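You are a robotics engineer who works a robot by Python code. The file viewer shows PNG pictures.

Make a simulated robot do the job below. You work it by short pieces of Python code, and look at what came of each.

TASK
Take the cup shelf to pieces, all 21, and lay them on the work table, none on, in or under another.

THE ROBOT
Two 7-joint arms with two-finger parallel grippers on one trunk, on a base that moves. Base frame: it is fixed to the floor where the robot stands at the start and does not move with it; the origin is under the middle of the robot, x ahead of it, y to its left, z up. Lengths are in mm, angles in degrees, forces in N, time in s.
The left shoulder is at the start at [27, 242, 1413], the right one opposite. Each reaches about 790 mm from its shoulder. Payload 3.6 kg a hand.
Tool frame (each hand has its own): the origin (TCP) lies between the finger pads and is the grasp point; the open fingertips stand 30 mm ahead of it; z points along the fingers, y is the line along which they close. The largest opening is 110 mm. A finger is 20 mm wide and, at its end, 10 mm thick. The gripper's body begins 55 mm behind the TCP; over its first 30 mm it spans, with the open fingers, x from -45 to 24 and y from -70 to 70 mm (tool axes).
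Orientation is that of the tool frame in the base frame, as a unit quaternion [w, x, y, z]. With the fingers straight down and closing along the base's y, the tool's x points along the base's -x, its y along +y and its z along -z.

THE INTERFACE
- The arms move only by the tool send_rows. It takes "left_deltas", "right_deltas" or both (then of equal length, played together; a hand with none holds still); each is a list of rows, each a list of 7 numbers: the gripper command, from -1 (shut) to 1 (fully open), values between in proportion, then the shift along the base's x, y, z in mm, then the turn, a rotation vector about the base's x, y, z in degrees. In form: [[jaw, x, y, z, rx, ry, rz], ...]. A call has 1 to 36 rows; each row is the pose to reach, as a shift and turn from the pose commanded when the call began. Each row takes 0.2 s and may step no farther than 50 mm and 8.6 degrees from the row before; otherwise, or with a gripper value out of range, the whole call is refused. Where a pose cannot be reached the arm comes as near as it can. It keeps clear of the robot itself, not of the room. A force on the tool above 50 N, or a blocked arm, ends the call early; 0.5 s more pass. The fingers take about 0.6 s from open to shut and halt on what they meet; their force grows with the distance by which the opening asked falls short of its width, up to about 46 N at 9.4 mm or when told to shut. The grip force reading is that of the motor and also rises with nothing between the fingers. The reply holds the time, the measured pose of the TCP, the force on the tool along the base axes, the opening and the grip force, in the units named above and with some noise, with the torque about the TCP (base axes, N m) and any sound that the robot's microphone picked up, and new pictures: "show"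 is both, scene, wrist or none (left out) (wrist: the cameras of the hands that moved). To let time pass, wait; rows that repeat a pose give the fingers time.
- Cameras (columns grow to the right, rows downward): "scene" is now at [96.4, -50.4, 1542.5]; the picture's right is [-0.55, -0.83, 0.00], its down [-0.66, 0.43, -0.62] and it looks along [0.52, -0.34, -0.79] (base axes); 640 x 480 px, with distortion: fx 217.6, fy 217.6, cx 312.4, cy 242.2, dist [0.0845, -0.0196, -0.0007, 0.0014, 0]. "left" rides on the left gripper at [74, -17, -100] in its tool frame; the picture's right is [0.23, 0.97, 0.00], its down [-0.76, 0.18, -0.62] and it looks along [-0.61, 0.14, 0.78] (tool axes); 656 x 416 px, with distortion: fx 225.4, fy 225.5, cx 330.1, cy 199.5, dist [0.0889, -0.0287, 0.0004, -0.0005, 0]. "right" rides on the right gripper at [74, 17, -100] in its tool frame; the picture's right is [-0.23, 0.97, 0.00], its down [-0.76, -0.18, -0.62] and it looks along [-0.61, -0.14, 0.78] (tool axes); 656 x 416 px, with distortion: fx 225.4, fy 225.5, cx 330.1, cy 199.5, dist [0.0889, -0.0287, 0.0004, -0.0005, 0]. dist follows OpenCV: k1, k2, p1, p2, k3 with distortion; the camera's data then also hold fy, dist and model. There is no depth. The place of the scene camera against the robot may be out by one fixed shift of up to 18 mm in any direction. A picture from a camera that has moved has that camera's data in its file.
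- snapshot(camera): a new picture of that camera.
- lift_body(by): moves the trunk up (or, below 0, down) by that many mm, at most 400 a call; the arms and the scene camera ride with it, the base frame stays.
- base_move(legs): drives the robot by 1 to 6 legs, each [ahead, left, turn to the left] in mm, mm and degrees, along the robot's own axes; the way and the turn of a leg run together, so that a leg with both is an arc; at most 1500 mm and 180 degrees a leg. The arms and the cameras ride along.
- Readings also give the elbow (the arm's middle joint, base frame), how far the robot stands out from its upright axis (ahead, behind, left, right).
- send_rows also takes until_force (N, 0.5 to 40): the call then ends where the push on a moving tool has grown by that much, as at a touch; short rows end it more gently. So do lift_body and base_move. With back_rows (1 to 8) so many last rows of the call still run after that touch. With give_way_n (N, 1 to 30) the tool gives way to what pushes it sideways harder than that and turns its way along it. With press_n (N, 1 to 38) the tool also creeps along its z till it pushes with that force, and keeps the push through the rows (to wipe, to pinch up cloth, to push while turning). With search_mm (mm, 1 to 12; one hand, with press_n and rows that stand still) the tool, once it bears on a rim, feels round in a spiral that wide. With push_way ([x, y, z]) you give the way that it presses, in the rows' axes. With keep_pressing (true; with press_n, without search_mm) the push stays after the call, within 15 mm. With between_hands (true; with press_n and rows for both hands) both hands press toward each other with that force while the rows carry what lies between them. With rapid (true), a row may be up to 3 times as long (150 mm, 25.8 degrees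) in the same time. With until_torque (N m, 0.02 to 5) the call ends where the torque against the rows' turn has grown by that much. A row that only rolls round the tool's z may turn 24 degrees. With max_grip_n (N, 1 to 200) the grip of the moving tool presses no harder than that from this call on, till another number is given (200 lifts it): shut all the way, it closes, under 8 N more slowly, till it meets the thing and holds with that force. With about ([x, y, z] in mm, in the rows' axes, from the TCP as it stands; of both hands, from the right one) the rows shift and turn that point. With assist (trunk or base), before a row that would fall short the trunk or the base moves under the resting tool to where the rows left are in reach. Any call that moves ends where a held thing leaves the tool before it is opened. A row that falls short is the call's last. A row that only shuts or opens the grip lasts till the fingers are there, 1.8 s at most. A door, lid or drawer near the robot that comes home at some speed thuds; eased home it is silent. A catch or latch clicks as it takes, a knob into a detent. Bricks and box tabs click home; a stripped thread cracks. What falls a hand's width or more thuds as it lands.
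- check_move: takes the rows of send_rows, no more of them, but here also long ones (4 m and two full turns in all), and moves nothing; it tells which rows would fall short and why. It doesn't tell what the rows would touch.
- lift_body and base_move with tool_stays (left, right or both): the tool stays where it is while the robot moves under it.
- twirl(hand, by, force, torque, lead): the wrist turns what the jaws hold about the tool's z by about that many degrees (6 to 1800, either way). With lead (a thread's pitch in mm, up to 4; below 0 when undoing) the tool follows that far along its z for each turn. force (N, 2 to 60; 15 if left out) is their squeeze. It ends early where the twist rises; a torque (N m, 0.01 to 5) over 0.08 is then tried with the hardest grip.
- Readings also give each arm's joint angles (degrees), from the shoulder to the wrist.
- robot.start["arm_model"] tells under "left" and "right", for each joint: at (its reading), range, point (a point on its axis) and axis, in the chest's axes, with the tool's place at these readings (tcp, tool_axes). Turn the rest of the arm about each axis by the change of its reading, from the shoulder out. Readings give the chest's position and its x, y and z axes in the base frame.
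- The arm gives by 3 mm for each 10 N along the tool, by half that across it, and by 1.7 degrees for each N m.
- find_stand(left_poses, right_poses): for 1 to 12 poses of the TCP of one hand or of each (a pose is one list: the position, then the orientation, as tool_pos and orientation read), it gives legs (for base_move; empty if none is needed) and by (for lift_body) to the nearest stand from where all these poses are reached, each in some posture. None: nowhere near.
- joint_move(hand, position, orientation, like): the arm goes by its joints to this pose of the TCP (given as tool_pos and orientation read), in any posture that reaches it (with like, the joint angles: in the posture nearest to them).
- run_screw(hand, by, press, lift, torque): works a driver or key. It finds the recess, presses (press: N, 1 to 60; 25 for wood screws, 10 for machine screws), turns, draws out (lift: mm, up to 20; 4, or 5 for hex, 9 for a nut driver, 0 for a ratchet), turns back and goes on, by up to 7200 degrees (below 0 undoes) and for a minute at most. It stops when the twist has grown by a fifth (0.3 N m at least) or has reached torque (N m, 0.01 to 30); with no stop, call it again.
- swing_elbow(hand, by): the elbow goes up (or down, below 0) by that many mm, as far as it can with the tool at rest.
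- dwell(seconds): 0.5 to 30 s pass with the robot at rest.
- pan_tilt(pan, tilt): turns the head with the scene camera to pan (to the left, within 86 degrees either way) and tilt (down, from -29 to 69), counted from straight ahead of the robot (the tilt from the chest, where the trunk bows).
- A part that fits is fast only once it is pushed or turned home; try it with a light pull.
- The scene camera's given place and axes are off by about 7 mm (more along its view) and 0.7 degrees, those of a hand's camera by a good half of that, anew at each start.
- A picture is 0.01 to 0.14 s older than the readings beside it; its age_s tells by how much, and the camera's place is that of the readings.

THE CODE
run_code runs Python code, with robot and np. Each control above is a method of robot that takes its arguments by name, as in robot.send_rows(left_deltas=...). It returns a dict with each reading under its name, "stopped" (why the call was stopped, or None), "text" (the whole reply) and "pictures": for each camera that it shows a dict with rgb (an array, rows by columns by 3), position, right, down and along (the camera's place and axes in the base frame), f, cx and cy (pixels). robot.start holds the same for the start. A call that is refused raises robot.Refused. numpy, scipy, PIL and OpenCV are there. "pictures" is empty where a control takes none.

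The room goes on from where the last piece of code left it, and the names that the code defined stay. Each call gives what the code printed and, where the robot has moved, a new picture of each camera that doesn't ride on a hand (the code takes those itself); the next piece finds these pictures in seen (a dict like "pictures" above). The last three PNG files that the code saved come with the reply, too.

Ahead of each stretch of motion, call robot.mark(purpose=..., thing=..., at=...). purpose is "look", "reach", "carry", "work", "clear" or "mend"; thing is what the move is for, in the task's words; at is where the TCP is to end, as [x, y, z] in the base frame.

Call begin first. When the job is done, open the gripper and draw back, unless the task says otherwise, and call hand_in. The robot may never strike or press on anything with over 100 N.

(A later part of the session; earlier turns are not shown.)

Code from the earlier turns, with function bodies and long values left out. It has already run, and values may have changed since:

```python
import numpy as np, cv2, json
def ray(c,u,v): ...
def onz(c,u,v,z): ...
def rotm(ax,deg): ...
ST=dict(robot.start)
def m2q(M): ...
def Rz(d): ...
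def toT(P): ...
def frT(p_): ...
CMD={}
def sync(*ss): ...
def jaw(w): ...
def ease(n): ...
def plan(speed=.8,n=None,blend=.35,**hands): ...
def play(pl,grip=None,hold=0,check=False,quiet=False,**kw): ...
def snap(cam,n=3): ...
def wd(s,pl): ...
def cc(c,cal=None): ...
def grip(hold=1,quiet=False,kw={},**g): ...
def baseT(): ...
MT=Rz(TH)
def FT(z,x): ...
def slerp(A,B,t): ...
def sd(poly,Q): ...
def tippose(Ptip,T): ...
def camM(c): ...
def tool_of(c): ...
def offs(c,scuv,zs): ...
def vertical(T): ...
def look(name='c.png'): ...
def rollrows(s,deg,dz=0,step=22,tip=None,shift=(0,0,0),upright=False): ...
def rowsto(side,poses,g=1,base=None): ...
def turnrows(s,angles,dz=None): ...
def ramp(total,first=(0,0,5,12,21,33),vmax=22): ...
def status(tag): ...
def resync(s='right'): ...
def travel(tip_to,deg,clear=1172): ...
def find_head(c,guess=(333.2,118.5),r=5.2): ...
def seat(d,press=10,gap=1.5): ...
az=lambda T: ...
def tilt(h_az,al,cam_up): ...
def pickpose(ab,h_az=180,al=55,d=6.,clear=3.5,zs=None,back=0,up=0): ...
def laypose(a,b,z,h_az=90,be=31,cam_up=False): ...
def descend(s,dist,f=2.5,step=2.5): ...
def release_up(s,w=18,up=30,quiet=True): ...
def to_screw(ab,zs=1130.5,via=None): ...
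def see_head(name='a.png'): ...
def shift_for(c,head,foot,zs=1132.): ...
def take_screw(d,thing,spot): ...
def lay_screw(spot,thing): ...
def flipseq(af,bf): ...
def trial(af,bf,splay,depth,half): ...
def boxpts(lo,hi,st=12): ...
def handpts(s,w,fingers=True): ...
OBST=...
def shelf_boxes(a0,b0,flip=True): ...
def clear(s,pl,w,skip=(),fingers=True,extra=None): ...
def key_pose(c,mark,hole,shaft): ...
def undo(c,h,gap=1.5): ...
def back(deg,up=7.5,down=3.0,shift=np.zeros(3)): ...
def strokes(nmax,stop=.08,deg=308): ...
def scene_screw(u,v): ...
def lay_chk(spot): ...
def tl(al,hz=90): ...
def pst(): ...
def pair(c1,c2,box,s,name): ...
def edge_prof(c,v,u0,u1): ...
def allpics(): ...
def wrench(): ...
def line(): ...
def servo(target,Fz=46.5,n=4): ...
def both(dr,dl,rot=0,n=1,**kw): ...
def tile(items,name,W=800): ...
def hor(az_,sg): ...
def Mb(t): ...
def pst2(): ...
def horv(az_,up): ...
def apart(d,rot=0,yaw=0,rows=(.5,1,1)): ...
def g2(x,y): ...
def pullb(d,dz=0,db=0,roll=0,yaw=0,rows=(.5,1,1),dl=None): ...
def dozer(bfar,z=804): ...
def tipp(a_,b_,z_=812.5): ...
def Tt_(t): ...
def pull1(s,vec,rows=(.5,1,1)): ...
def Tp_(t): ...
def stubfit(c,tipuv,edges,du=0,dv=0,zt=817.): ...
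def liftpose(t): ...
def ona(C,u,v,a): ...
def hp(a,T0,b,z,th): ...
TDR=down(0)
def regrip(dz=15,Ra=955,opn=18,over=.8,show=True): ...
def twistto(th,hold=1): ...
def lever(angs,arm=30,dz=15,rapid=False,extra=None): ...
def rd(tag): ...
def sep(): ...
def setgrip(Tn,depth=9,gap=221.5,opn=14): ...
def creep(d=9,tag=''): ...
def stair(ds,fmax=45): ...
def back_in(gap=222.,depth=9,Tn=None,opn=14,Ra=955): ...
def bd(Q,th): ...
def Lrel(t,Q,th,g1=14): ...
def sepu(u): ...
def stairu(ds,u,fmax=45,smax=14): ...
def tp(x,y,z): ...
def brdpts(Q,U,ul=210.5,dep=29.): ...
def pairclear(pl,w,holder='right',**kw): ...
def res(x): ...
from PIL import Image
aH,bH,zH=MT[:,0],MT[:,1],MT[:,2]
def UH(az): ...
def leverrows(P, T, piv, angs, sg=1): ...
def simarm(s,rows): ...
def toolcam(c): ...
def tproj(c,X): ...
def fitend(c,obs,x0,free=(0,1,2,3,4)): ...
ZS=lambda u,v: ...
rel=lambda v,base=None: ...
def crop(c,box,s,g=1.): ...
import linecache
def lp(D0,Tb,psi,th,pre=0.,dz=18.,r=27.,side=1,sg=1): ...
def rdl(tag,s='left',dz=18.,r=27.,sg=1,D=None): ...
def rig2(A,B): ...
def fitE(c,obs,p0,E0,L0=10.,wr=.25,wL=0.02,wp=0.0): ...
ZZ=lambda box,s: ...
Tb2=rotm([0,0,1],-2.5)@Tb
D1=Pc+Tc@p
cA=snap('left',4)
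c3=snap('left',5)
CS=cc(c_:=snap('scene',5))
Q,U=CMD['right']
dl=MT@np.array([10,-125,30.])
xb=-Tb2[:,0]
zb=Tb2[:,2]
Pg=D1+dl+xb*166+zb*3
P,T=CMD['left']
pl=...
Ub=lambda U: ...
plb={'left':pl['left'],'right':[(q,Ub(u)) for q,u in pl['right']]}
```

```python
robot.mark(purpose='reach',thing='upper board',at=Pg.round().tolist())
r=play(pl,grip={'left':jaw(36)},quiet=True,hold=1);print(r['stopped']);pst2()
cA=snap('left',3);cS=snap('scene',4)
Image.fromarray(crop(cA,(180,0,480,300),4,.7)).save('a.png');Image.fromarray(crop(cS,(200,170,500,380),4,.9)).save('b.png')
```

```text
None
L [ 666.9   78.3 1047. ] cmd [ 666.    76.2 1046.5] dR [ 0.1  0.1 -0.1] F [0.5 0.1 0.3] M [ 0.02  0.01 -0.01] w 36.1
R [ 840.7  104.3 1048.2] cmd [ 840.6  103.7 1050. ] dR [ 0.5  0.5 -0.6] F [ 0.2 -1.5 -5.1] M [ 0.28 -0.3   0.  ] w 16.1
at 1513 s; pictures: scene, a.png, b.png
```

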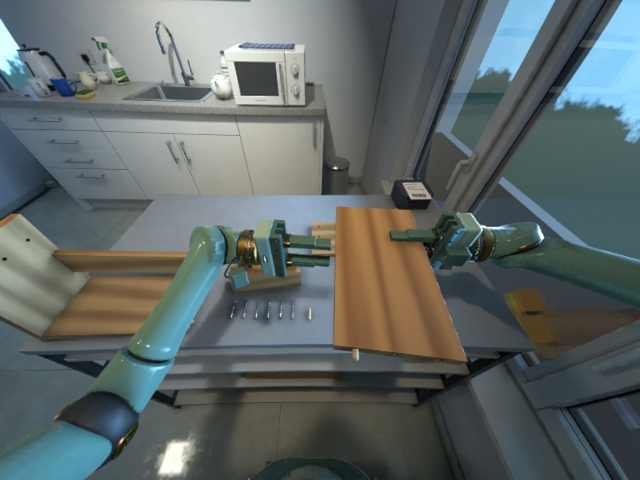

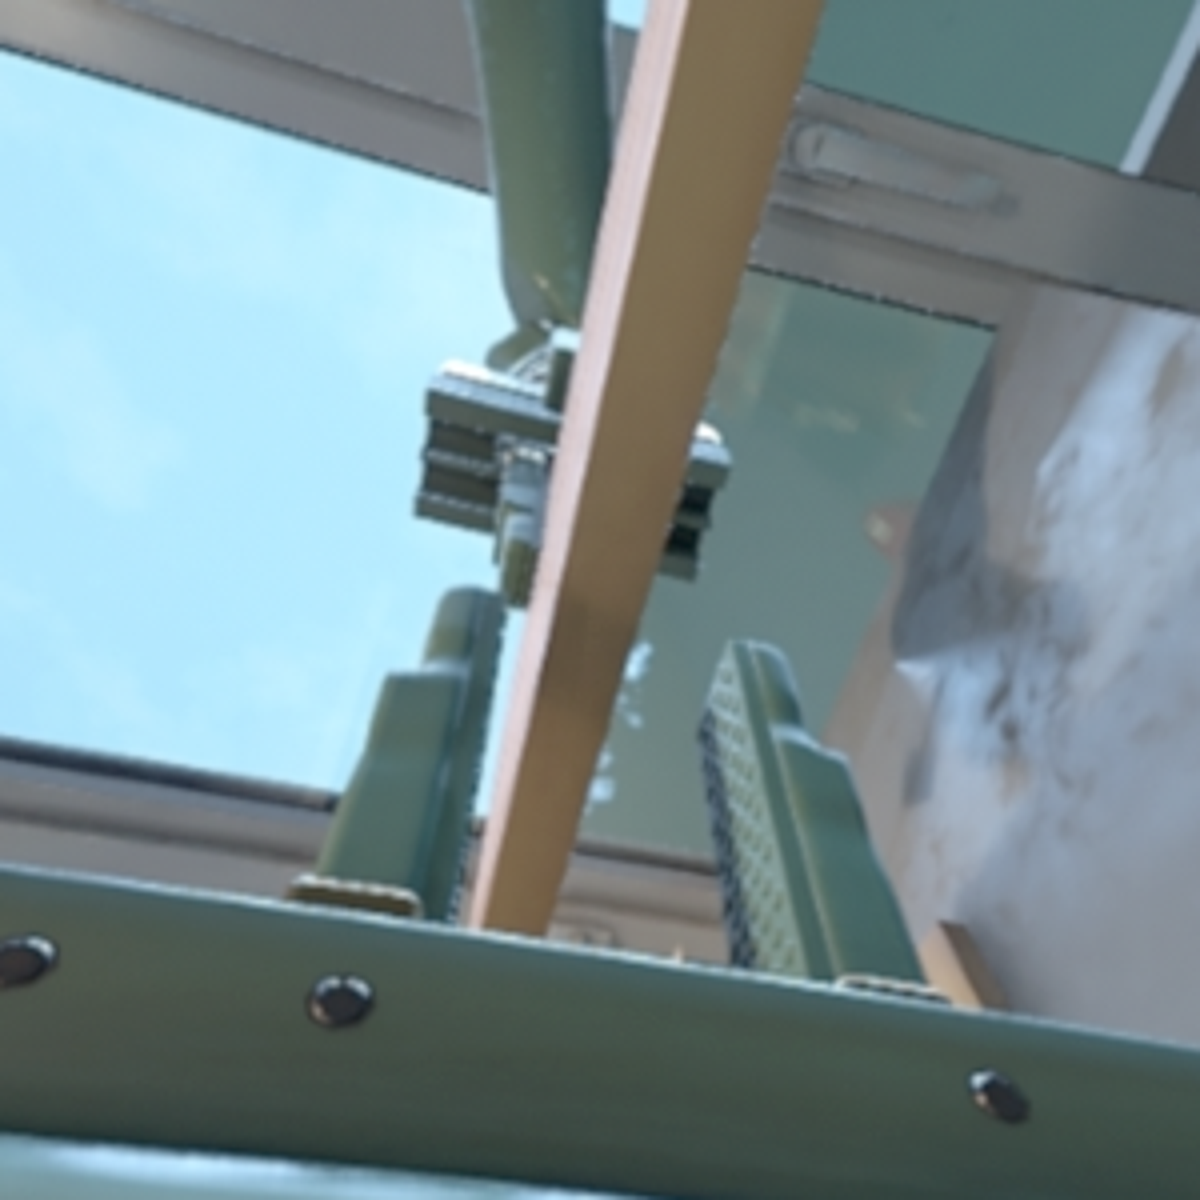

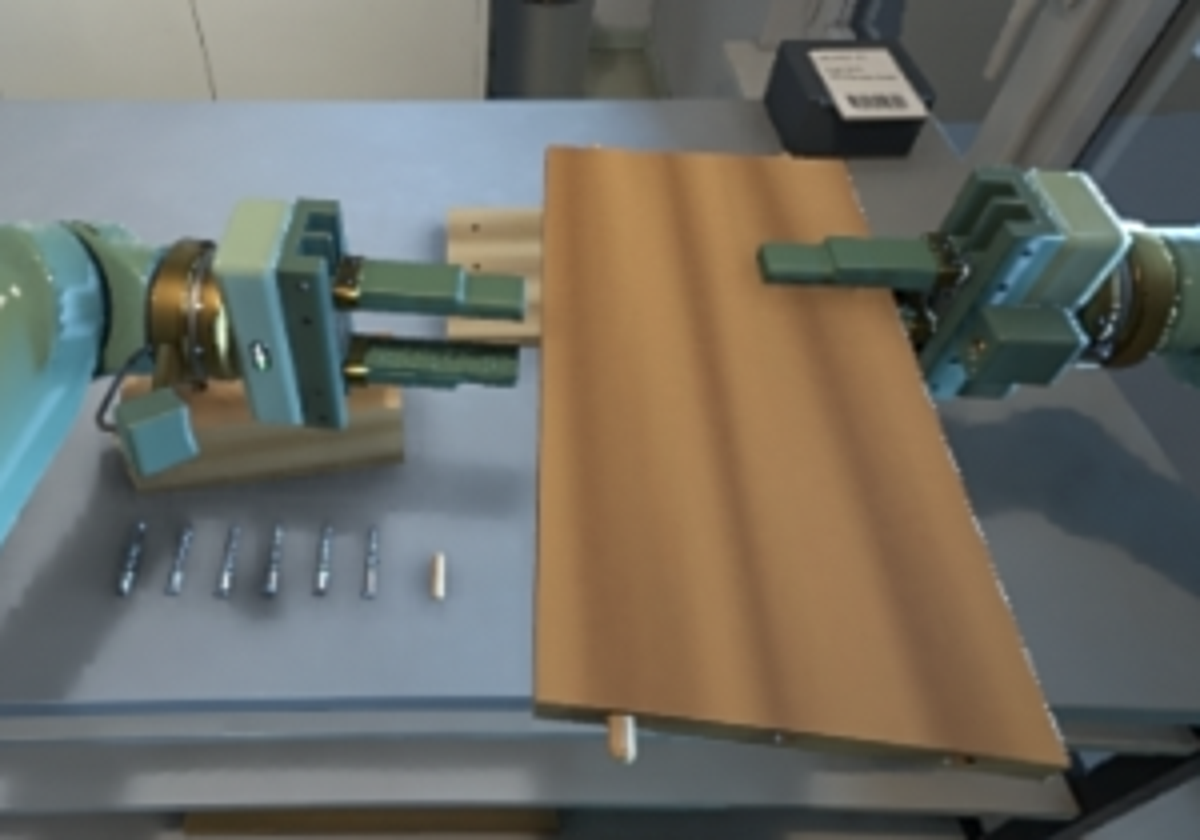

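```python
C=toolcam(cA);Z=ZZ((180,0),4)
def tplane(c,uv,k,val):
    C=toolcam(c);off=np.array([0,1.1]) if c['cam']=='left' else np.array([2.9,2.4])
    o,d=ray(C,uv[0]+off[0],uv[1]+off[1]);return o+d*(val-o[k])/d[k]
E=np.array([tplane(cA,Z(*p_),2,38.) for p_ in[(683,3),(826,3),(563,600),(651,600),(489,925),(550,925)]]);print(E.round(1))
ym=E[2:4,1].mean()
P,T=CMD['left'];Pg2=P+T@np.array([0,ym,68])
pl=plan(left=[(Pg2,T)],speed=.8);n=len(pl['left'])
r=play(pl,grip={'left':[jaw(36)]*(n-1)+[jaw(26)]},quiet=True);print(r['stopped'])
r=grip(left=-1,quiet=True);pst2()
assert abs(ST['left_gripper_width']-16)<1
robot.mark(purpose='clear',thing='upper board',at=(CMD['right'][0]-CMD['right'][1][:,2]*70).round().tolist())
Q,U=CMD['right']
r=play({'right':[(Q,U),(Q-U[:,2]*4,U),(Q-U[:,2]*22,U),(Q-U[:,2]*52,U),(Q-U[:,2]*75,U)]},grip={'right':[jaw(26),jaw(34)]},quiet=True);print(r['stopped']);pst2()
cS=snap('scene',4);Image.fromarray(crop(cS,(200,170,500,380),4,.9)).save('b.png');print(ST['stands out'])
```

```text
[[ 85.7  -8.8  38. ]
 [ 89.1   7.1  38. ]
 [ 10.6  -8.2  38. ]
 [ 13.9   6.3  38. ]
 [-71.9  -9.1  38. ]
 [-68.9   4.3  38. ]]
None
L [ 733.    71.5 1048.7] cmd [ 733.8   70.7 1047.3] dR [ 0.5 -0.1 -0.2] F [0.2 1.  2. ] M [ 0.2  -0.08  0.05] w 15.9
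R [ 841.   104.1 1047.7] cmd [ 840.6  103.7 1050. ] dR [ 0.2  0.1 -0.4] F [ 0.6  0.1 -6.9] M [ 0.11 -0.44  0.07] w 16.1
None
L [ 732.3   72.8 1046.1] cmd [ 733.8   70.7 1047.3] dR [ 0.   0.7 -0.2] F [-0.4 -0.1  0.2] M [ 0.1   0.3  -0.02] w 15.9
R [ 916.7  102.2 1048.6] cmd [ 915.6  101.1 1050. ] dR [ 0.7  0.6 -0.5] F [ 0.4 -0.2 -0.1] M [-0.03  0.01  0.  ] w 33.8
[568.0, 319.0, 308.0, 578.0]
at 1517 s; pictures: scene, b.png
```

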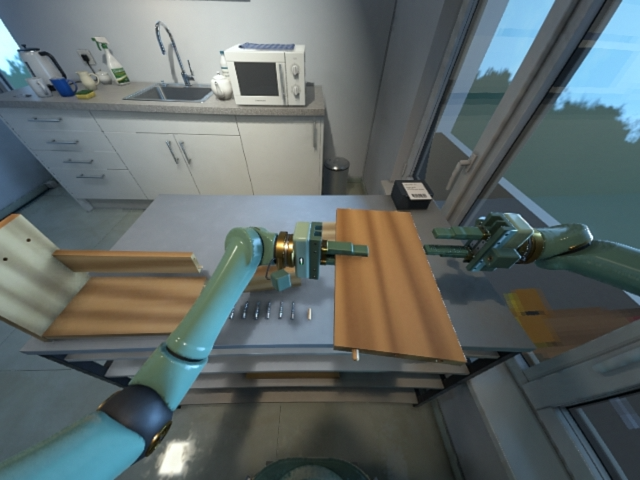

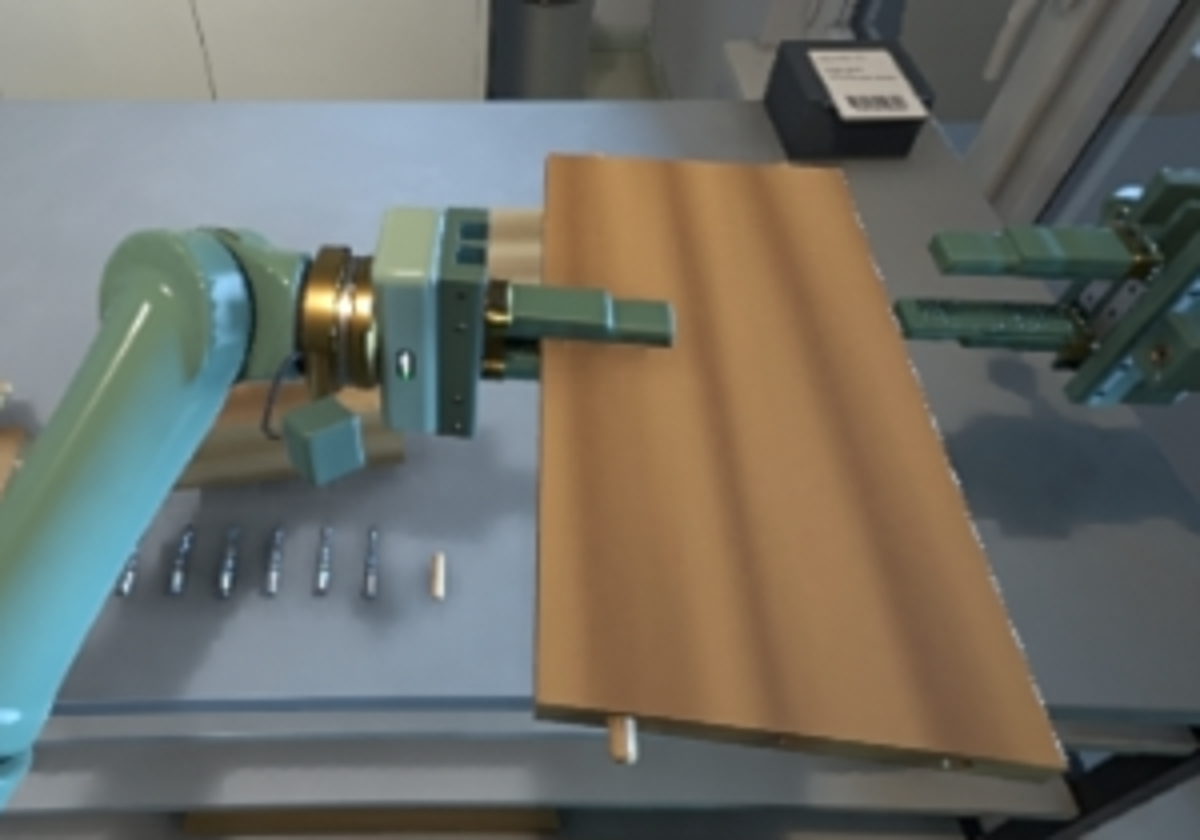

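```python
print(seen['scene'].keys())
BL=brdpts(np.zeros(3),np.eye(3),ul=132,dep=30)
TL0=CMD['left'][1]
UL=Rz(94.5)@TL0; print((MT.T@UL).round(2))
UL=FT([0,1,0],[1,0,0])
Td=rotm(aH,40)@TDR;print((MT.T@Td).round(2))
def tipR(a_,b_,z_,T=Td): return frT([a_,b_,z_])-T@np.array([0,10,30.])
P,T=CMD['left'];Q,U=CMD['right']
pl=plan(left=[(frT([660,50,1065]),slerp(T,UL,.4)),(frT([590,20,1010]),slerp(T,UL,.85)),(frT([560,5,920]),UL)],right=[(frT([935,130,1020]),slerp(U,Td,.35)),(frT([880,230,940]),slerp(U,Td,.8)),(tipR(800,322,850),Td)],speed=.95)
OBST.pop('B1',None);OBST['dowel1']=([650,55,801],[660,90,809])
print(len(pl['left']),play(pl,check=True));print(clear('left',pl['left'],16,extra=BL),clear('right',pl['right'],20));print(pairclear(pl,20,holder='left',ul=132,dep=30));print(wd('left',pl['left']).min(),wd('right',pl['right']).max())
print([x[2].round().tolist() for x in simarm('right',pl['right'])[::3]])
```

```text
dict_keys(['position', 'right', 'down', 'along', 'f', 'cx', 'cy', 'fy', 'dist', 'model', 'age_s', 'rgb'])
[[ 1.    0.01  0.  ]
 [-0.   -0.    1.  ]
 [ 0.01 -1.   -0.  ]]
[[ 1.    0.    0.  ]
 [-0.   -0.77  0.64]
 [ 0.   -0.64 -0.77]]
16 every row is in reach
{'driver': (1, 12), 'key': (11, 13)} {'SR': (26, 15)}
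[(24, 238), (34, 240), (51, 242), (74, 246), (97, 249), (117, 251), (121, 248), (114, 241), (102, 232), (93, 222), (87, 213), (80, 200), (71, 169), (73, 137), (75, 117), (76, 111)]
273.0 539.0
[[1176.0, -173.0, 1144.0], [1190.0, -198.0, 1159.0], [1192.0, -197.0, 1174.0], [1139.0, -103.0, 1240.0], [997.0, -10.0, 1256.0], [919.0, 7.0, 1217.0]]
at 1517 s; pictures: scene
```

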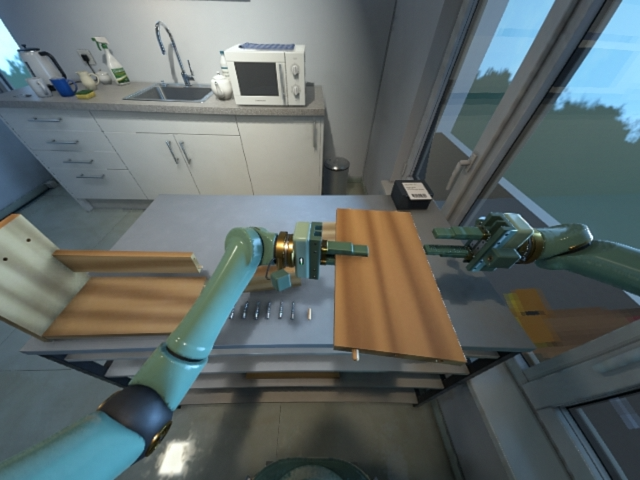

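```python
pl=plan(left=[(frT([680,15,1045]),slerp(T,UL,.4)),(frT([630,-20,975]),slerp(T,UL,.85)),(frT([585,-15,915]),UL)],right=[(frT([905,160,1010]),slerp(U,Td,.35)),(frT([850,255,930]),slerp(U,Td,.8)),(tipR(800,322,850),Td)],speed=.95)
t=play(pl,check=True);cl=clear('left',pl['left'],16,extra=BL);pc=pairclear(pl,20,holder='left',ul=132,dep=30)
print(len(pl['left']),t,cl,clear('right',pl['right'],20),pc,wd('left',pl['left']).min());el=np.array([x[2] for x in simarm('right',pl['right'])]);print(el[:,0].max())
if 'short' not in t and min([v[0] for v in cl.values()]+[99])>=20 and min(x[0] for x in pc)>=15 and el[:,0].max()<1195:
    robot.mark(purpose='reach',thing='right side',at=tipR(800,322,817).round().tolist())
    r=play(pl,grip={'right':jaw(1)},quiet=True);print(r['stopped']);pst2();print(ST['stands out'])
    cS=snap('scene',4);Image.fromarray(crop(cS,(200,170,500,380),4,.9)).save('b.png')
    cR=snap('right',3);Image.fromarray(crop(cR,(0,0,656,416),2,.8)).save('a.png')
```

```text
16 left hand would fall short: row 11, 12, 13, 14, 15, 16 (row 11: the arm would meet the robot's body; short by 11.0 mm and 5.0 degrees; another posture of the arm reaches the last pose; with assist the robot looks for a place from which the rows are in reach) {'key': (31, 12), 'driver': (33, 12)} {'SR': (26, 15)} [(22, 237), (27, 237), (37, 237), (55, 236), (77, 236), (101, 234), (116, 228), (116, 219), (104, 208), (86, 196), (73, 184), (64, 171), (66, 150), (76, 125), (83, 111), (84, 106)] 282.0
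1181.727787955616
at 1517 s; pictures: scene
```

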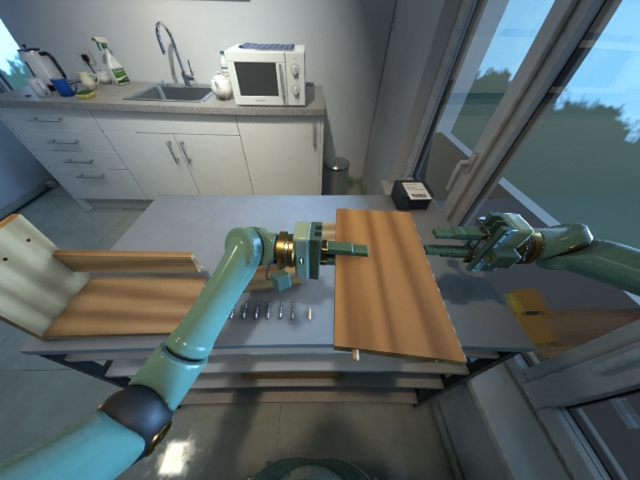

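```python
Tw=Rz(27)@T
pl=plan(left=[(frT([640,65,1050]),slerp(T,Tw,.6)),(frT([590,62,1050]),Tw)],right=[(frT([905,160,1010]),slerp(U,Td,.35)),(frT([850,255,930]),slerp(U,Td,.8)),(tipR(800,322,850),Td)],speed=.95)
t=play(pl,check=True);cl=clear('left',pl['left'],16,extra=BL);pc=pairclear(pl,20,holder='left',ul=132,dep=30)
print(len(pl['left']),t,cl,clear('right',pl['right'],20),pc,wd('left',pl['left']).min());el=np.array([x[2] for x in simarm('right',pl['right'])]);print(el[:,0].max())
if 'short' not in t and min([v[0] for v in cl.values()]+[99])>=20 and min(x[0] for x in pc)>=15 and el[:,0].max()<1195:
    robot.mark(purpose='reach',thing='right side',at=tipR(800,322,817).round().tolist())
    r=play(pl,grip={'right':jaw(1)},quiet=True);print(r['stopped']);pst2();print(ST['stands out'])
    cS=snap('scene',4);Image.fromarray(crop(cS,(200,170,500,380),4,.9)).save('b.png')
    cR=snap('right',3);Image.fromarray(crop(cR,(0,0,656,416),2,.8)).save('a.png')
```

```text
16 every row is in reach {} {'SR': (26, 15)} [(21, 237), (26, 238), (33, 238), (44, 238), (56, 238), (71, 239), (86, 239), (104, 240), (111, 240), (113, 240), (118, 240), (109, 240), (89, 240), (75, 240), (68, 240), (65, 240)] 338.0
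1181.727787955616
None
L [ 590.8   61.8 1048.8] cmd [ 590.   62. 1050.] dR [0.1 0.5 0. ] F [-0.3 -0.7  0. ] M [-0.    0.27 -0.03] w 15.9
R [799.1 309.4 877.7] cmd [800.  310.4 879.4] dR [ 0.5 -0.8  0.2] F [-0.   0.1  0.2] M [ 0.   -0.01 -0.01] w 0.1
[706.0, 319.0, 378.0, 360.0]
at 1521 s; pictures: scene, b.png, a.png
```

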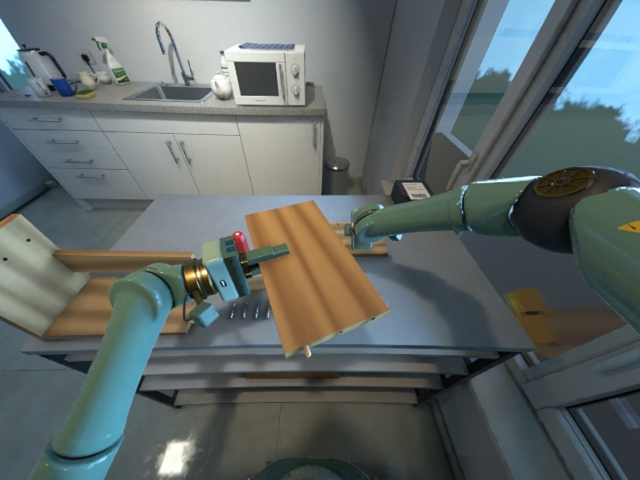

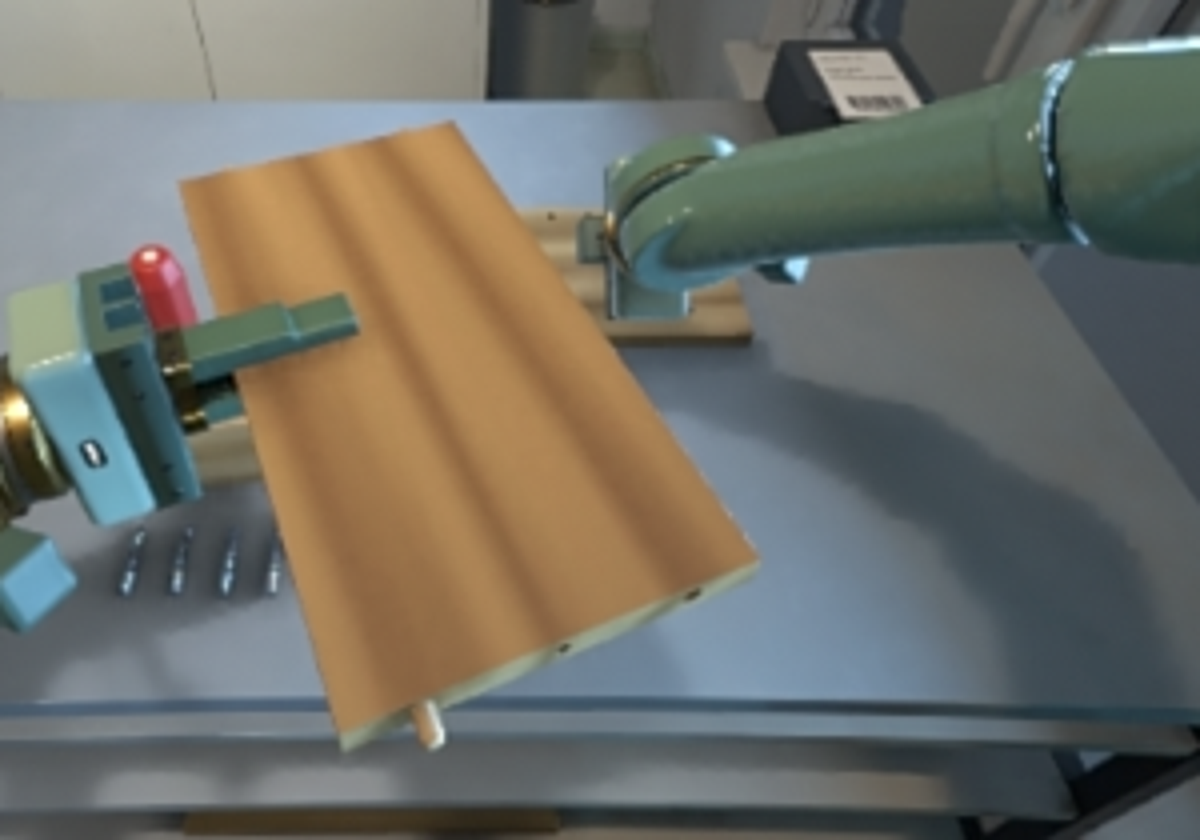

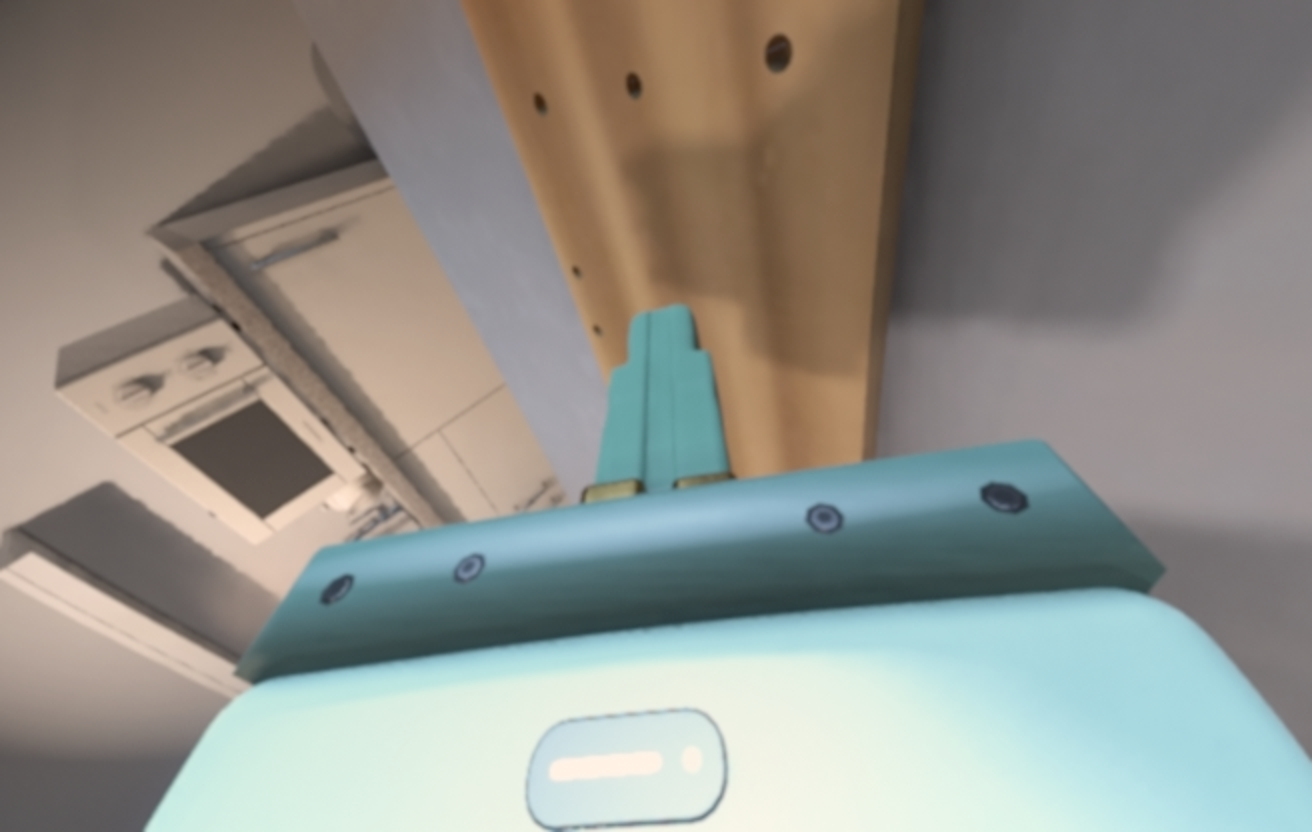

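```python
Z=ZZ((0,0),2)
def wz(c,uv,z):
    off=np.array([0,1.1]) if c['cam']=='left' else (np.array([2.9,2.4]) if c['cam']=='right' else np.zeros(2))
    return toT(onz(cc(c),uv[0]+off[0],uv[1]+off[1],z))
print([wz(cR,Z(*p_),817).round(1).tolist() for p_ in[(897,3),(881,220),(864,450),(462,3),(605,365),(778,52),(633,85),(540,102)]])
Z4=ZZ((200,170),4)
print([wz(cS,Z4(*p_),817).round(1).tolist() for p_ in[(752,335),(620,338),(448,211),(446,337)]],[wz(cS,Z4(*p_),801).round(1).tolist() for p_ in[(100,703),(900,706),(438,551),(438,600)]])
print(wz(cS,Z4(403,461),801).round(),wz(cS,Z4(140,490),801).round())
```

```text
[[868.2, 278.3, 817.0], [823.4, 276.8, 817.0], [733.1, 275.2, 817.0], [896.4, 436.9, 817.0], [729.3, 428.4, 817.0], [864.3, 305.9, 817.0], [863.3, 357.9, 817.0], [863.1, 409.1, 817.0]]
[[902.3, 274.8, 817.0], [794.9, 270.5, 817.0], [653.3, 428.9, 817.0], [652.5, 270.4, 817.0]] [[447.8, -6.1, 801.0], [923.9, -3.7, 801.0], [648.2, 90.0, 801.0], [648.6, 55.7, 801.0]]
[621. 162. 801.] [433. 137. 801.]
at 1521 s; pictures: none, as the robot has not moved
```

```python
P1=tipR(796,323,821);dv=MT@np.array([76,-263,0.])
pl=plan(right=[(P1,Td)],speed=.6)
f=[0,0,0]+list(ease(13)[0])
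drag=[(P1+dv*t,Td) for t in f]
t=play({'right':pl['right']+drag},check=True);print(t,pairclear({'left':[CMD['left']]*len(drag),'right':drag},0,holder='left',ul=132,dep=30))
if 'short' not in t:
    robot.mark(purpose='carry',thing='right side',at=(P1+dv).round().tolist())
    r=play(pl,grip={'right':-1},quiet=True);print(r['stopped']);pst2()
    r=play({'right':drag},press_n=16,push_way=[0,0,-1]);pst2()
    cS=snap('scene',4);Image.fromarray(crop(cS,(200,170,500,380),4,.9)).save('b.png')
    cR=snap('right',3);Image.fromarray(crop(cR,(0,0,656,416),2,.8)).save('a.png')
```

```text
every row is in reach [(68, 240), (68, 240), (68, 240), (67, 240), (66, 240), (63, 240), (61, 240), (58, 240), (55, 240), (53, 240), (51, 240), (48, 240), (50, 240), (57, 240), (62, 240), (64, 240)]
None
L [ 590.9   61.8 1048.8] cmd [ 590.   62. 1050.] dR [ 0.3  0.6 -0.1] F [ 0.3 -0.2  1.4] M [-0.06  0.3   0.01] w 15.9
R [796.  309.4 849.4] cmd [796.  311.4 850.4] dR [ 0.5 -0.8  0.2] F [-0.1  1.2 -1.2] M [ 0.03 -0.    0.01] w 0.1
t=1525.3 stopped=None
L p=[943.1, -819.2, 1049.3] F=[0.1, -1.4, -0.7] M=[0.09, 0.27, 0.03] w=15.9 g=46.3 q=[11, 15, -9, 123, 101, -67, 60]
R p=[1210.3, -903.9, 845.1] F=[-0.5, 4.1, 14.7] M=[0.3, 0.04, -0.03] w=0.1 g=35.2 q=[81, 48, -125, 126, 30, -84, 44]
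right joints allow a turn about the tool's z of: [230.0, -230.0]
stops so far: 4, the hardest at 78 N
L [ 590.9   61.9 1049.3] cmd [ 590.   62. 1050.] dR [0.1 0.5 0. ] F [ 0.5 -1.3 -0.7] M [0.02 0.28 0.03] w 15.9
R [871.   51.2 845.1] cmd [872.   48.4 850.4] dR [ 1.8 -0.5  0.3] F [-1.6  3.8 14.7] M [ 0.28  0.12 -0.03] w 0.1
at 1525 s; pictures: scene, b.png, a.png
```

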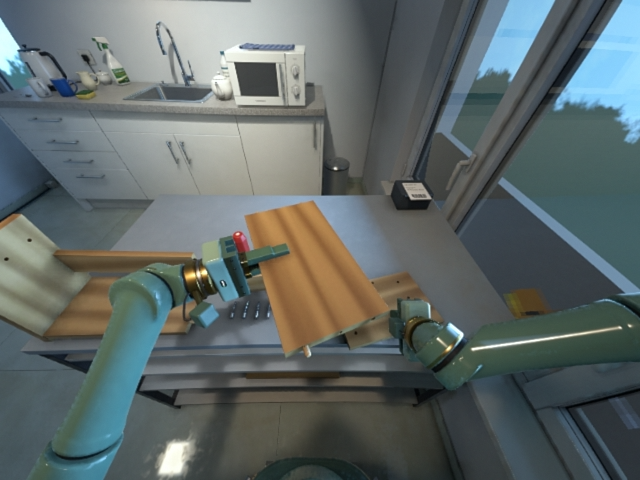

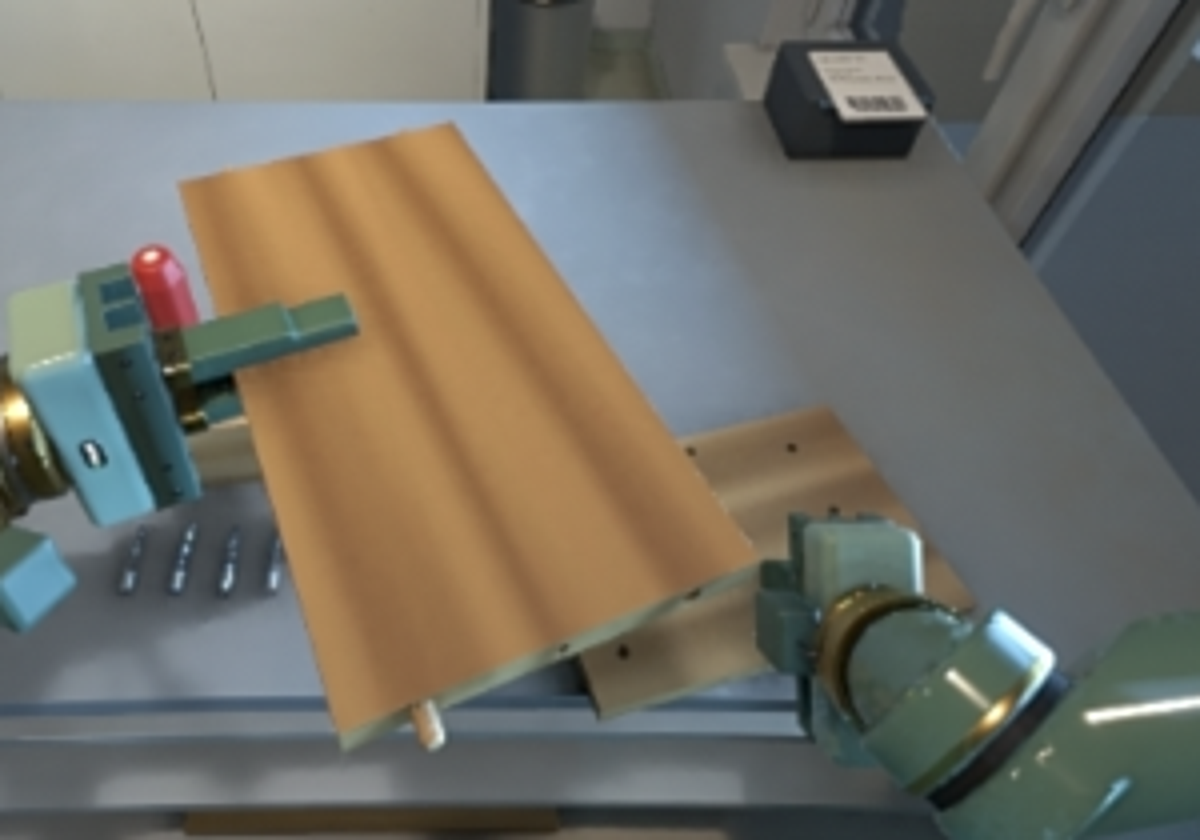

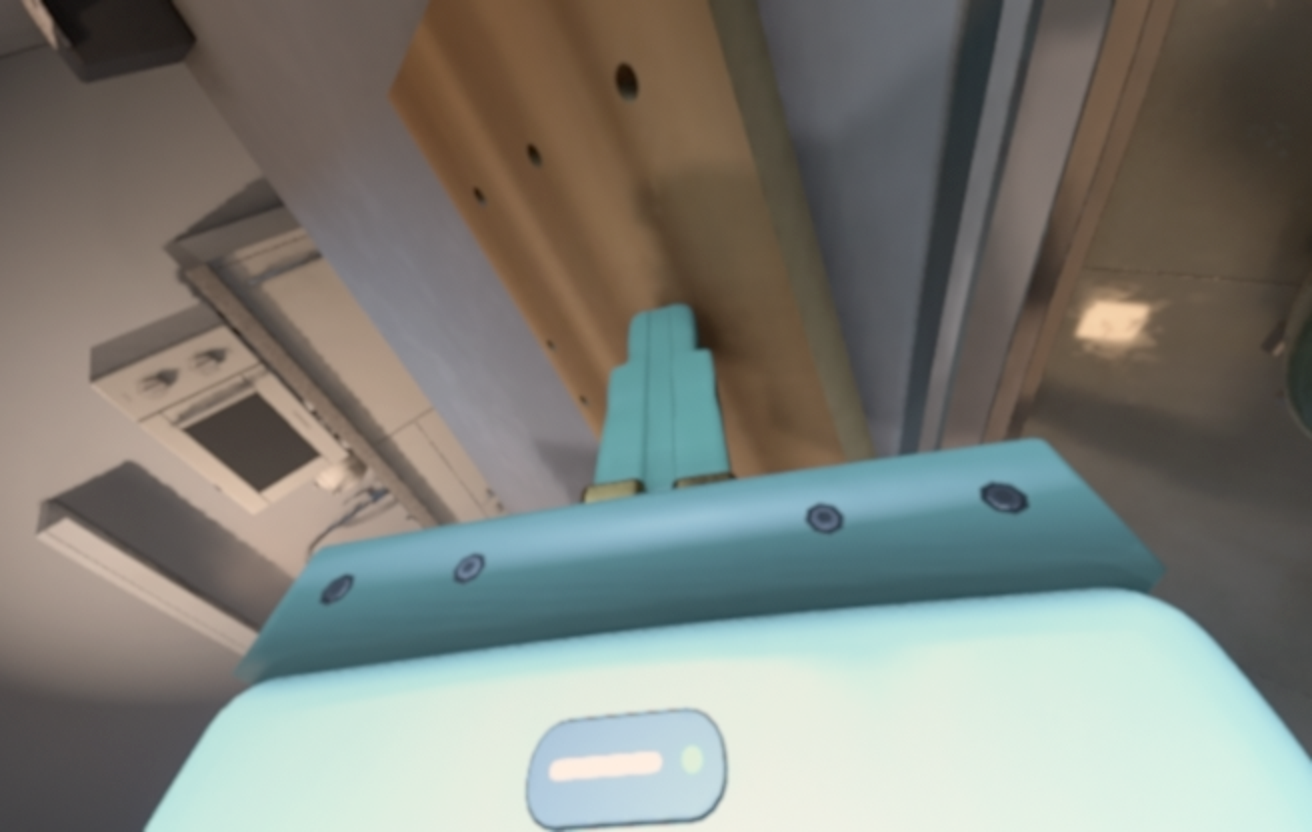

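```python
print([wz(cR,Z(*p_),817).round(1).tolist() for p_ in[(708,3),(770,220),(842,455),(390,95),(428,3),(626,80),(534,153),(479,195)]])
print([(wz(cS,Z4(*p_),817)+[6.5,6,0]).round(1).tolist() for p_ in[(599,716),(975,605),(831,405),(580,657),(770,668)]])
print([wz(cR,Z(*p_),801).round(1).tolist() for p_ in[(965,3),(900,450)]])
```

```text
[[947.3, 42.7, 817.0], [907.0, 31.2, 817.0], [836.1, 11.2, 817.0], [945.7, 204.6, 817.0], [964.4, 145.8, 817.0], [938.1, 69.0, 817.0], [923.5, 118.2, 817.0], [908.8, 168.3, 817.0]]
[[749.1, -13.3, 817.0], [991.0, 57.7, 817.0], [951.0, 211.2, 817.0], [741.8, 19.6, 817.0], [854.5, 15.5, 817.0]]
[[937.5, 2.7, 801.0], [829.5, 0.2, 801.0]]
at 1525 s; pictures: none, as the robot has not moved
```

```python
sync('right');Pm=CMD['right'][0];CMD['right']=(Pm+[0,0,-1.],Td)
P1=tipR(955,98,818.5);dv=MT@np.array([12,-43,0.])
pl=plan(right=[(Pm+[0,0,16]+aH*12,Td),(P1+[0,0,14]-aH*10,Td),(P1,Td)],speed=.7)
drag=[(P1+dv*t,Td) for t in [0,0]+list(ease(5)[0])]
t=play({'right':pl['right']+drag},check=True);print(t,[x[2].round().tolist() for x in simarm('right',pl['right']+drag)[::3]])
if 'short' not in t:
    robot.mark(purpose='mend',thing='right side',at=(P1+dv).round().tolist())
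    r=play(pl,quiet=True);print(r['stopped']);pst2()
    r=play({'right':drag},press_n=14,push_way=[0,0,-1]);pst2();print(ST['stands out'])
    cS=snap('scene',4);Image.fromarray(crop(cS,(200,170,500,380),4,.9)).save('b.png')
    cR=snap('right',3);Image.fromarray(crop(cR,(0,0,656,416),2,.8)).save('a.png')
```

```text
every row is in reach [[1120.0, -93.0, 1148.0], [1154.0, -126.0, 1178.0], [1158.0, -133.0, 1175.0], [1165.0, -143.0, 1174.0], [1177.0, -165.0, 1174.0]]
None
L [ 590.5   61.6 1049.3] cmd [ 590.   62. 1050.] dR [0.1 0.5 0. ] F [-0.6  0.  -0.7] M [-0.04  0.3  -0.02] w 15.9
R [956.3  83.  845.6] cmd [955.   86.4 847.9] dR [ 0.9 -0.6  0.3] F [-1.6  0.5  6.9] M [0.08 0.11 0.04] w 0.1
t=1528.6 stopped=None
L p=[942.9, -818.9, 1049.2] F=[0.2, 0.2, 0.2] M=[0.05, 0.27, 0.0] w=15.9 g=46.0 q=[11, 15, -9, 123, 101, -67, 60]
R p=[1301.1, -938.2, 845.4] F=[0.6, 3.0, 11.6] M=[0.27, 0.11, -0.02] w=0.1 g=35.5 q=[79, 68, -123, 126, 18, -64, 28]
right joints allow a turn about the tool's z of: [160.0, -210.0]
stops so far: 4, the hardest at 78 N
L [ 590.6   62.2 1049.2] cmd [ 590.   62. 1050.] dR [0.1 0.5 0. ] F [0.1 0.2 0.2] M [-0.02  0.27  0.  ] w 15.9
R [967.6  42.3 845.4] cmd [967.   43.4 847.9] dR [ 1.5 -0.5  0.5] F [-0.2  3.1 11.6] M [ 0.23  0.18 -0.02] w 0.1
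[452.0, 319.0, 378.0, 593.0]
at 1529 s; pictures: scene, b.png, a.png
```

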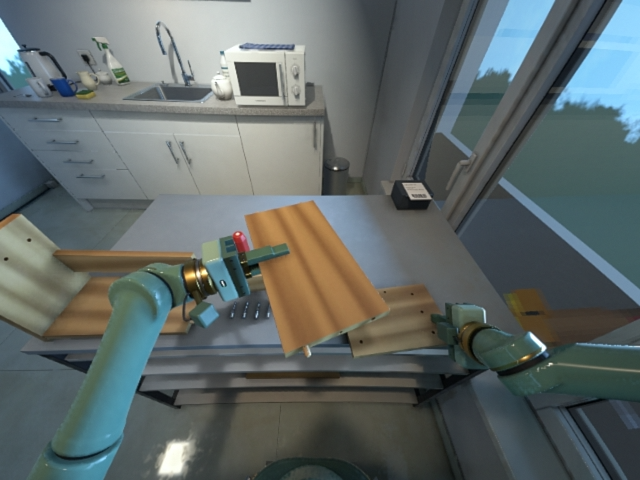

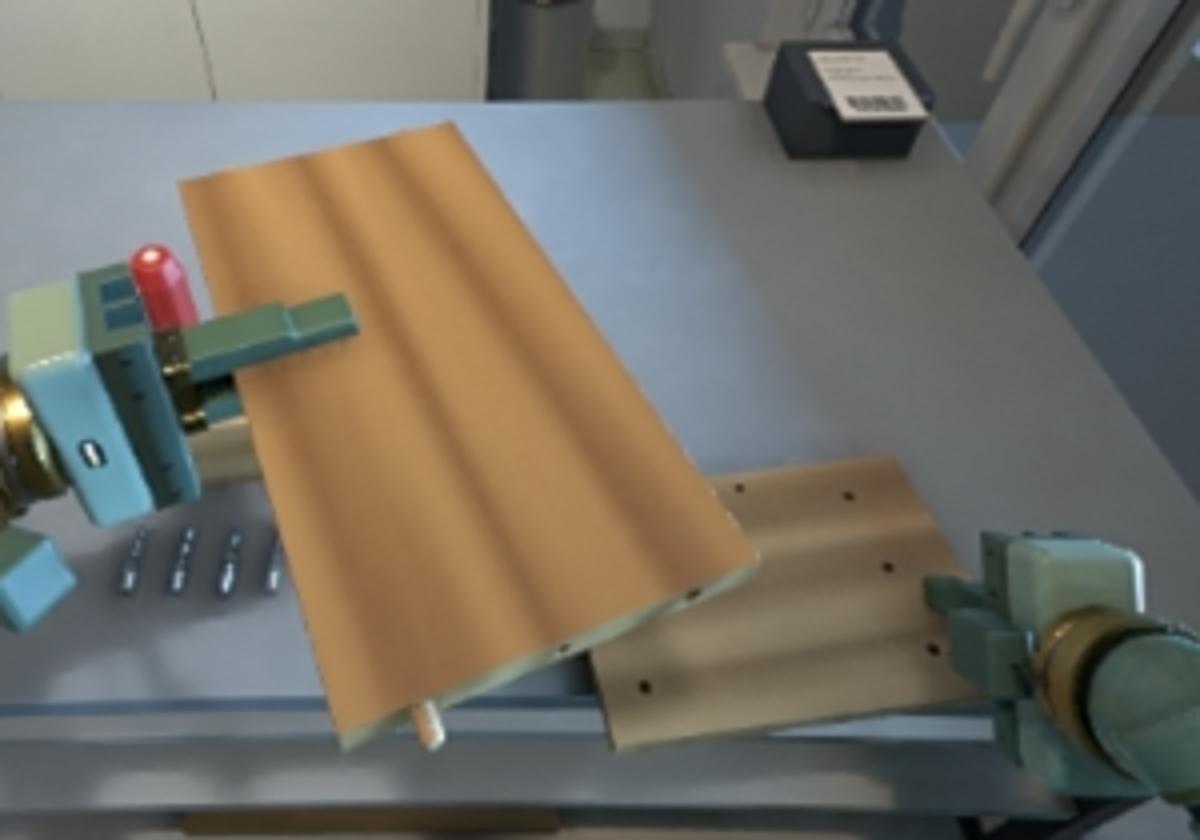

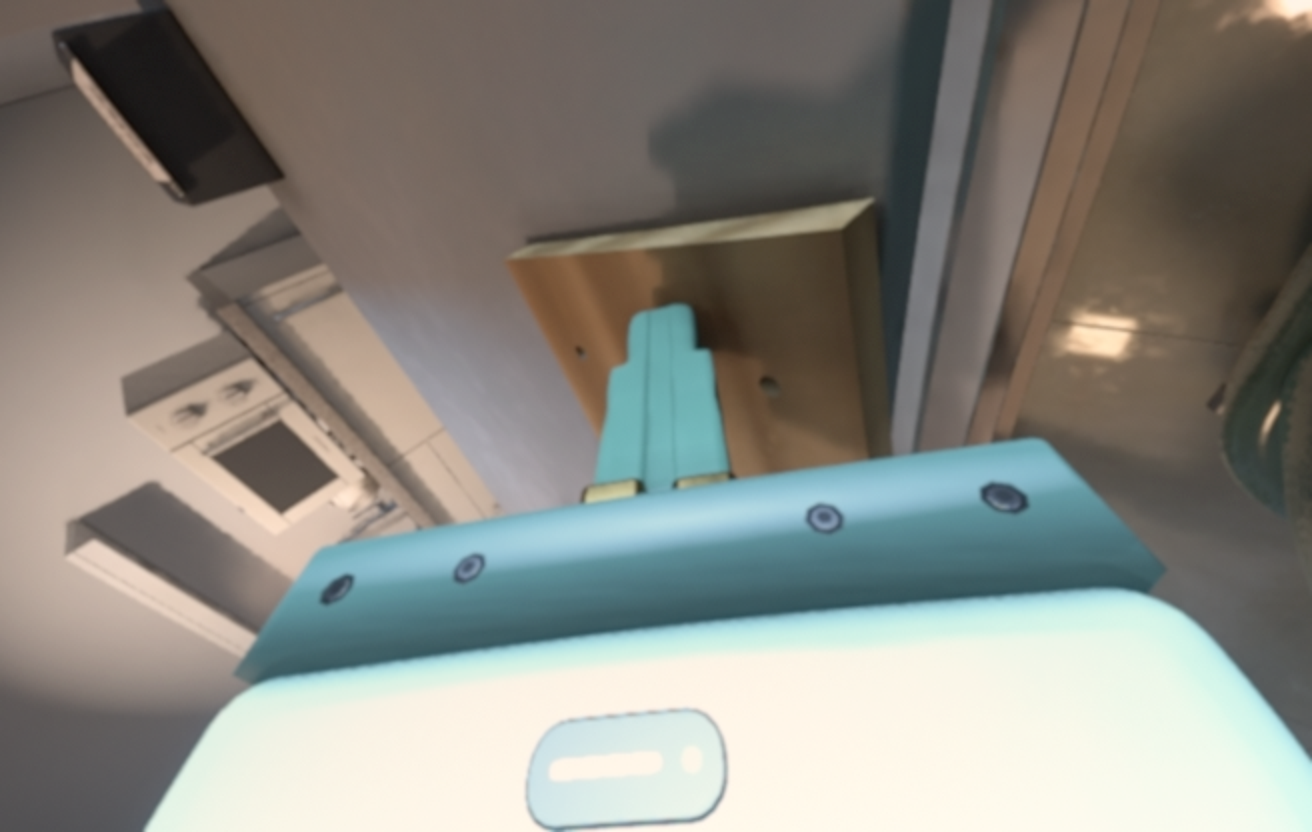

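```python
print([wz(cR,Z(*p_),817).round(1).tolist() for p_ in[(843,228),(868,455),(508,260),(768,386)]],wz(cR,Z(874,198),801).round(1))
print([(wz(cS,Z4(*p_),817)+[6.5,6,0]).round(1).tolist() for p_ in[(616,749),(990,696),(897,455),(592,657),(720,477)]])
print([wz(cR,Z(*p_),801).round(1).tolist() for p_ in[(912,3),(886,200)]],toT(ST['right_elbow']).round(),toT(ST['left_elbow']).round(),baseT())
```

```text
[[1003.9, 6.4, 817.0], [937.8, -3.7, 817.0], [978.7, 160.7, 817.0], [952.4, 27.6, 817.0]] [1004.1    6.7  801. ]
[[756.3, -30.1, 817.0], [975.7, 3.9, 817.0], [983.2, 167.5, 817.0], [748.8, 20.0, 817.0], [853.9, 146.7, 817.0]]
[[1037.2, 3.5, 801.0], [1003.7, 4.1, 801.0]] [1182. -178. 1160.] [ 342. -255.  916.] [np.float64(659.0383848936254), np.float64(-370.07574526953465), np.float64(89.88508954798927)]
at 1529 s; pictures: none, as the robot has not moved
```

```python
def workposes(Dp,az,pit,thp,s_,side='right',camto=True,dz=19.):
    """Dp: dowel foot (table coords); az: hands' azimuth; the axis rises by pit towards the holder; s_: holder's distance from the end face"""
    sg=1 if side=='right' else -1
    h=np.array([np.cos(np.radians(az)),np.sin(np.radians(az)),0]);e=np.array([h[1],-h[0],0])*sg      # outwards
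    n=e*np.cos(np.radians(pit))-np.array([0,0,1.])*np.sin(np.radians(pit))
    T0=FT(h,n);nw=T0[:,0];hw=T0[:,2]
    dn=np.cross(nw,hw);dn*=-np.sign(dn[2])
    zt=hw*np.cos(np.radians(thp))+dn*np.sin(np.radians(thp))
    T=np.stack([nw,np.cross(zt,nw),zt],1)
    D=frT(Dp);P=D+nw*10-dz*zt
    U=T0 if camto else T0@np.diag([-1.,-1,1])
    return (P,T),(D-nw*s_-hw*(-3),U),nw
pR,pL,nw=workposes([965,46,835],98.8,3.3,9,166)
print(toT(pR[0]).round(),toT(pL[0]).round(),(MT.T@pR[1]).round(2))
pq=lambda p:list(map(float,p[0]))+list(map(float,m2q(p[1])))
print(robot.find_stand(left_poses=[pq(pL)],right_poses=[pq(pR)])['text'])
pl=plan(left=[(frT([700,40,1000]),slerp(CMD['left'][1],pL[1],.6)),(pL[0]+[0,0,40],pL[1]),pL],speed=.9);print(play(pl,check=True))
pl=plan(right=[(pR[0]+[0,0,30],slerp(CMD['right'][1],pR[1],.7)),pR],speed=.9);print(play(pl,check=True),[(x[0].round().tolist(),x[2].round().tolist()) for x in simarm('right',pl['right'])[::3]])
```

```text
[978.  29. 837.] [801.  24. 845.] [[ 0.99 -0.03 -0.16]
 [ 0.15 -0.16  0.97]
 [-0.06 -0.99 -0.16]]
legs: [[0.0, -75.0, 0.0]]
by: -100.0
left hand would fall short: row 11, 12, 13, 14 (row 11: the arm would meet the robot's body; short by 8.0 mm and 2.0 degrees; the last pose is in reach with the trunk moved by -100.0 mm; with assist the robot looks for a place from which the rows are in reach)
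every row is in reach [([80.0, 68.0, -123.0, 126.0, 18.0, -63.0, 28.0], [1182.0, -180.0, 1162.0]), ([69.0, 72.0, -122.0, 126.0, -18.0, -66.0, 48.0], [1191.0, -210.0, 1149.0]), ([57.0, 66.0, -122.0, 111.0, -43.0, -82.0, 74.0], [1176.0, -202.0, 1108.0])]
at 1529 s; pictures: scene
```

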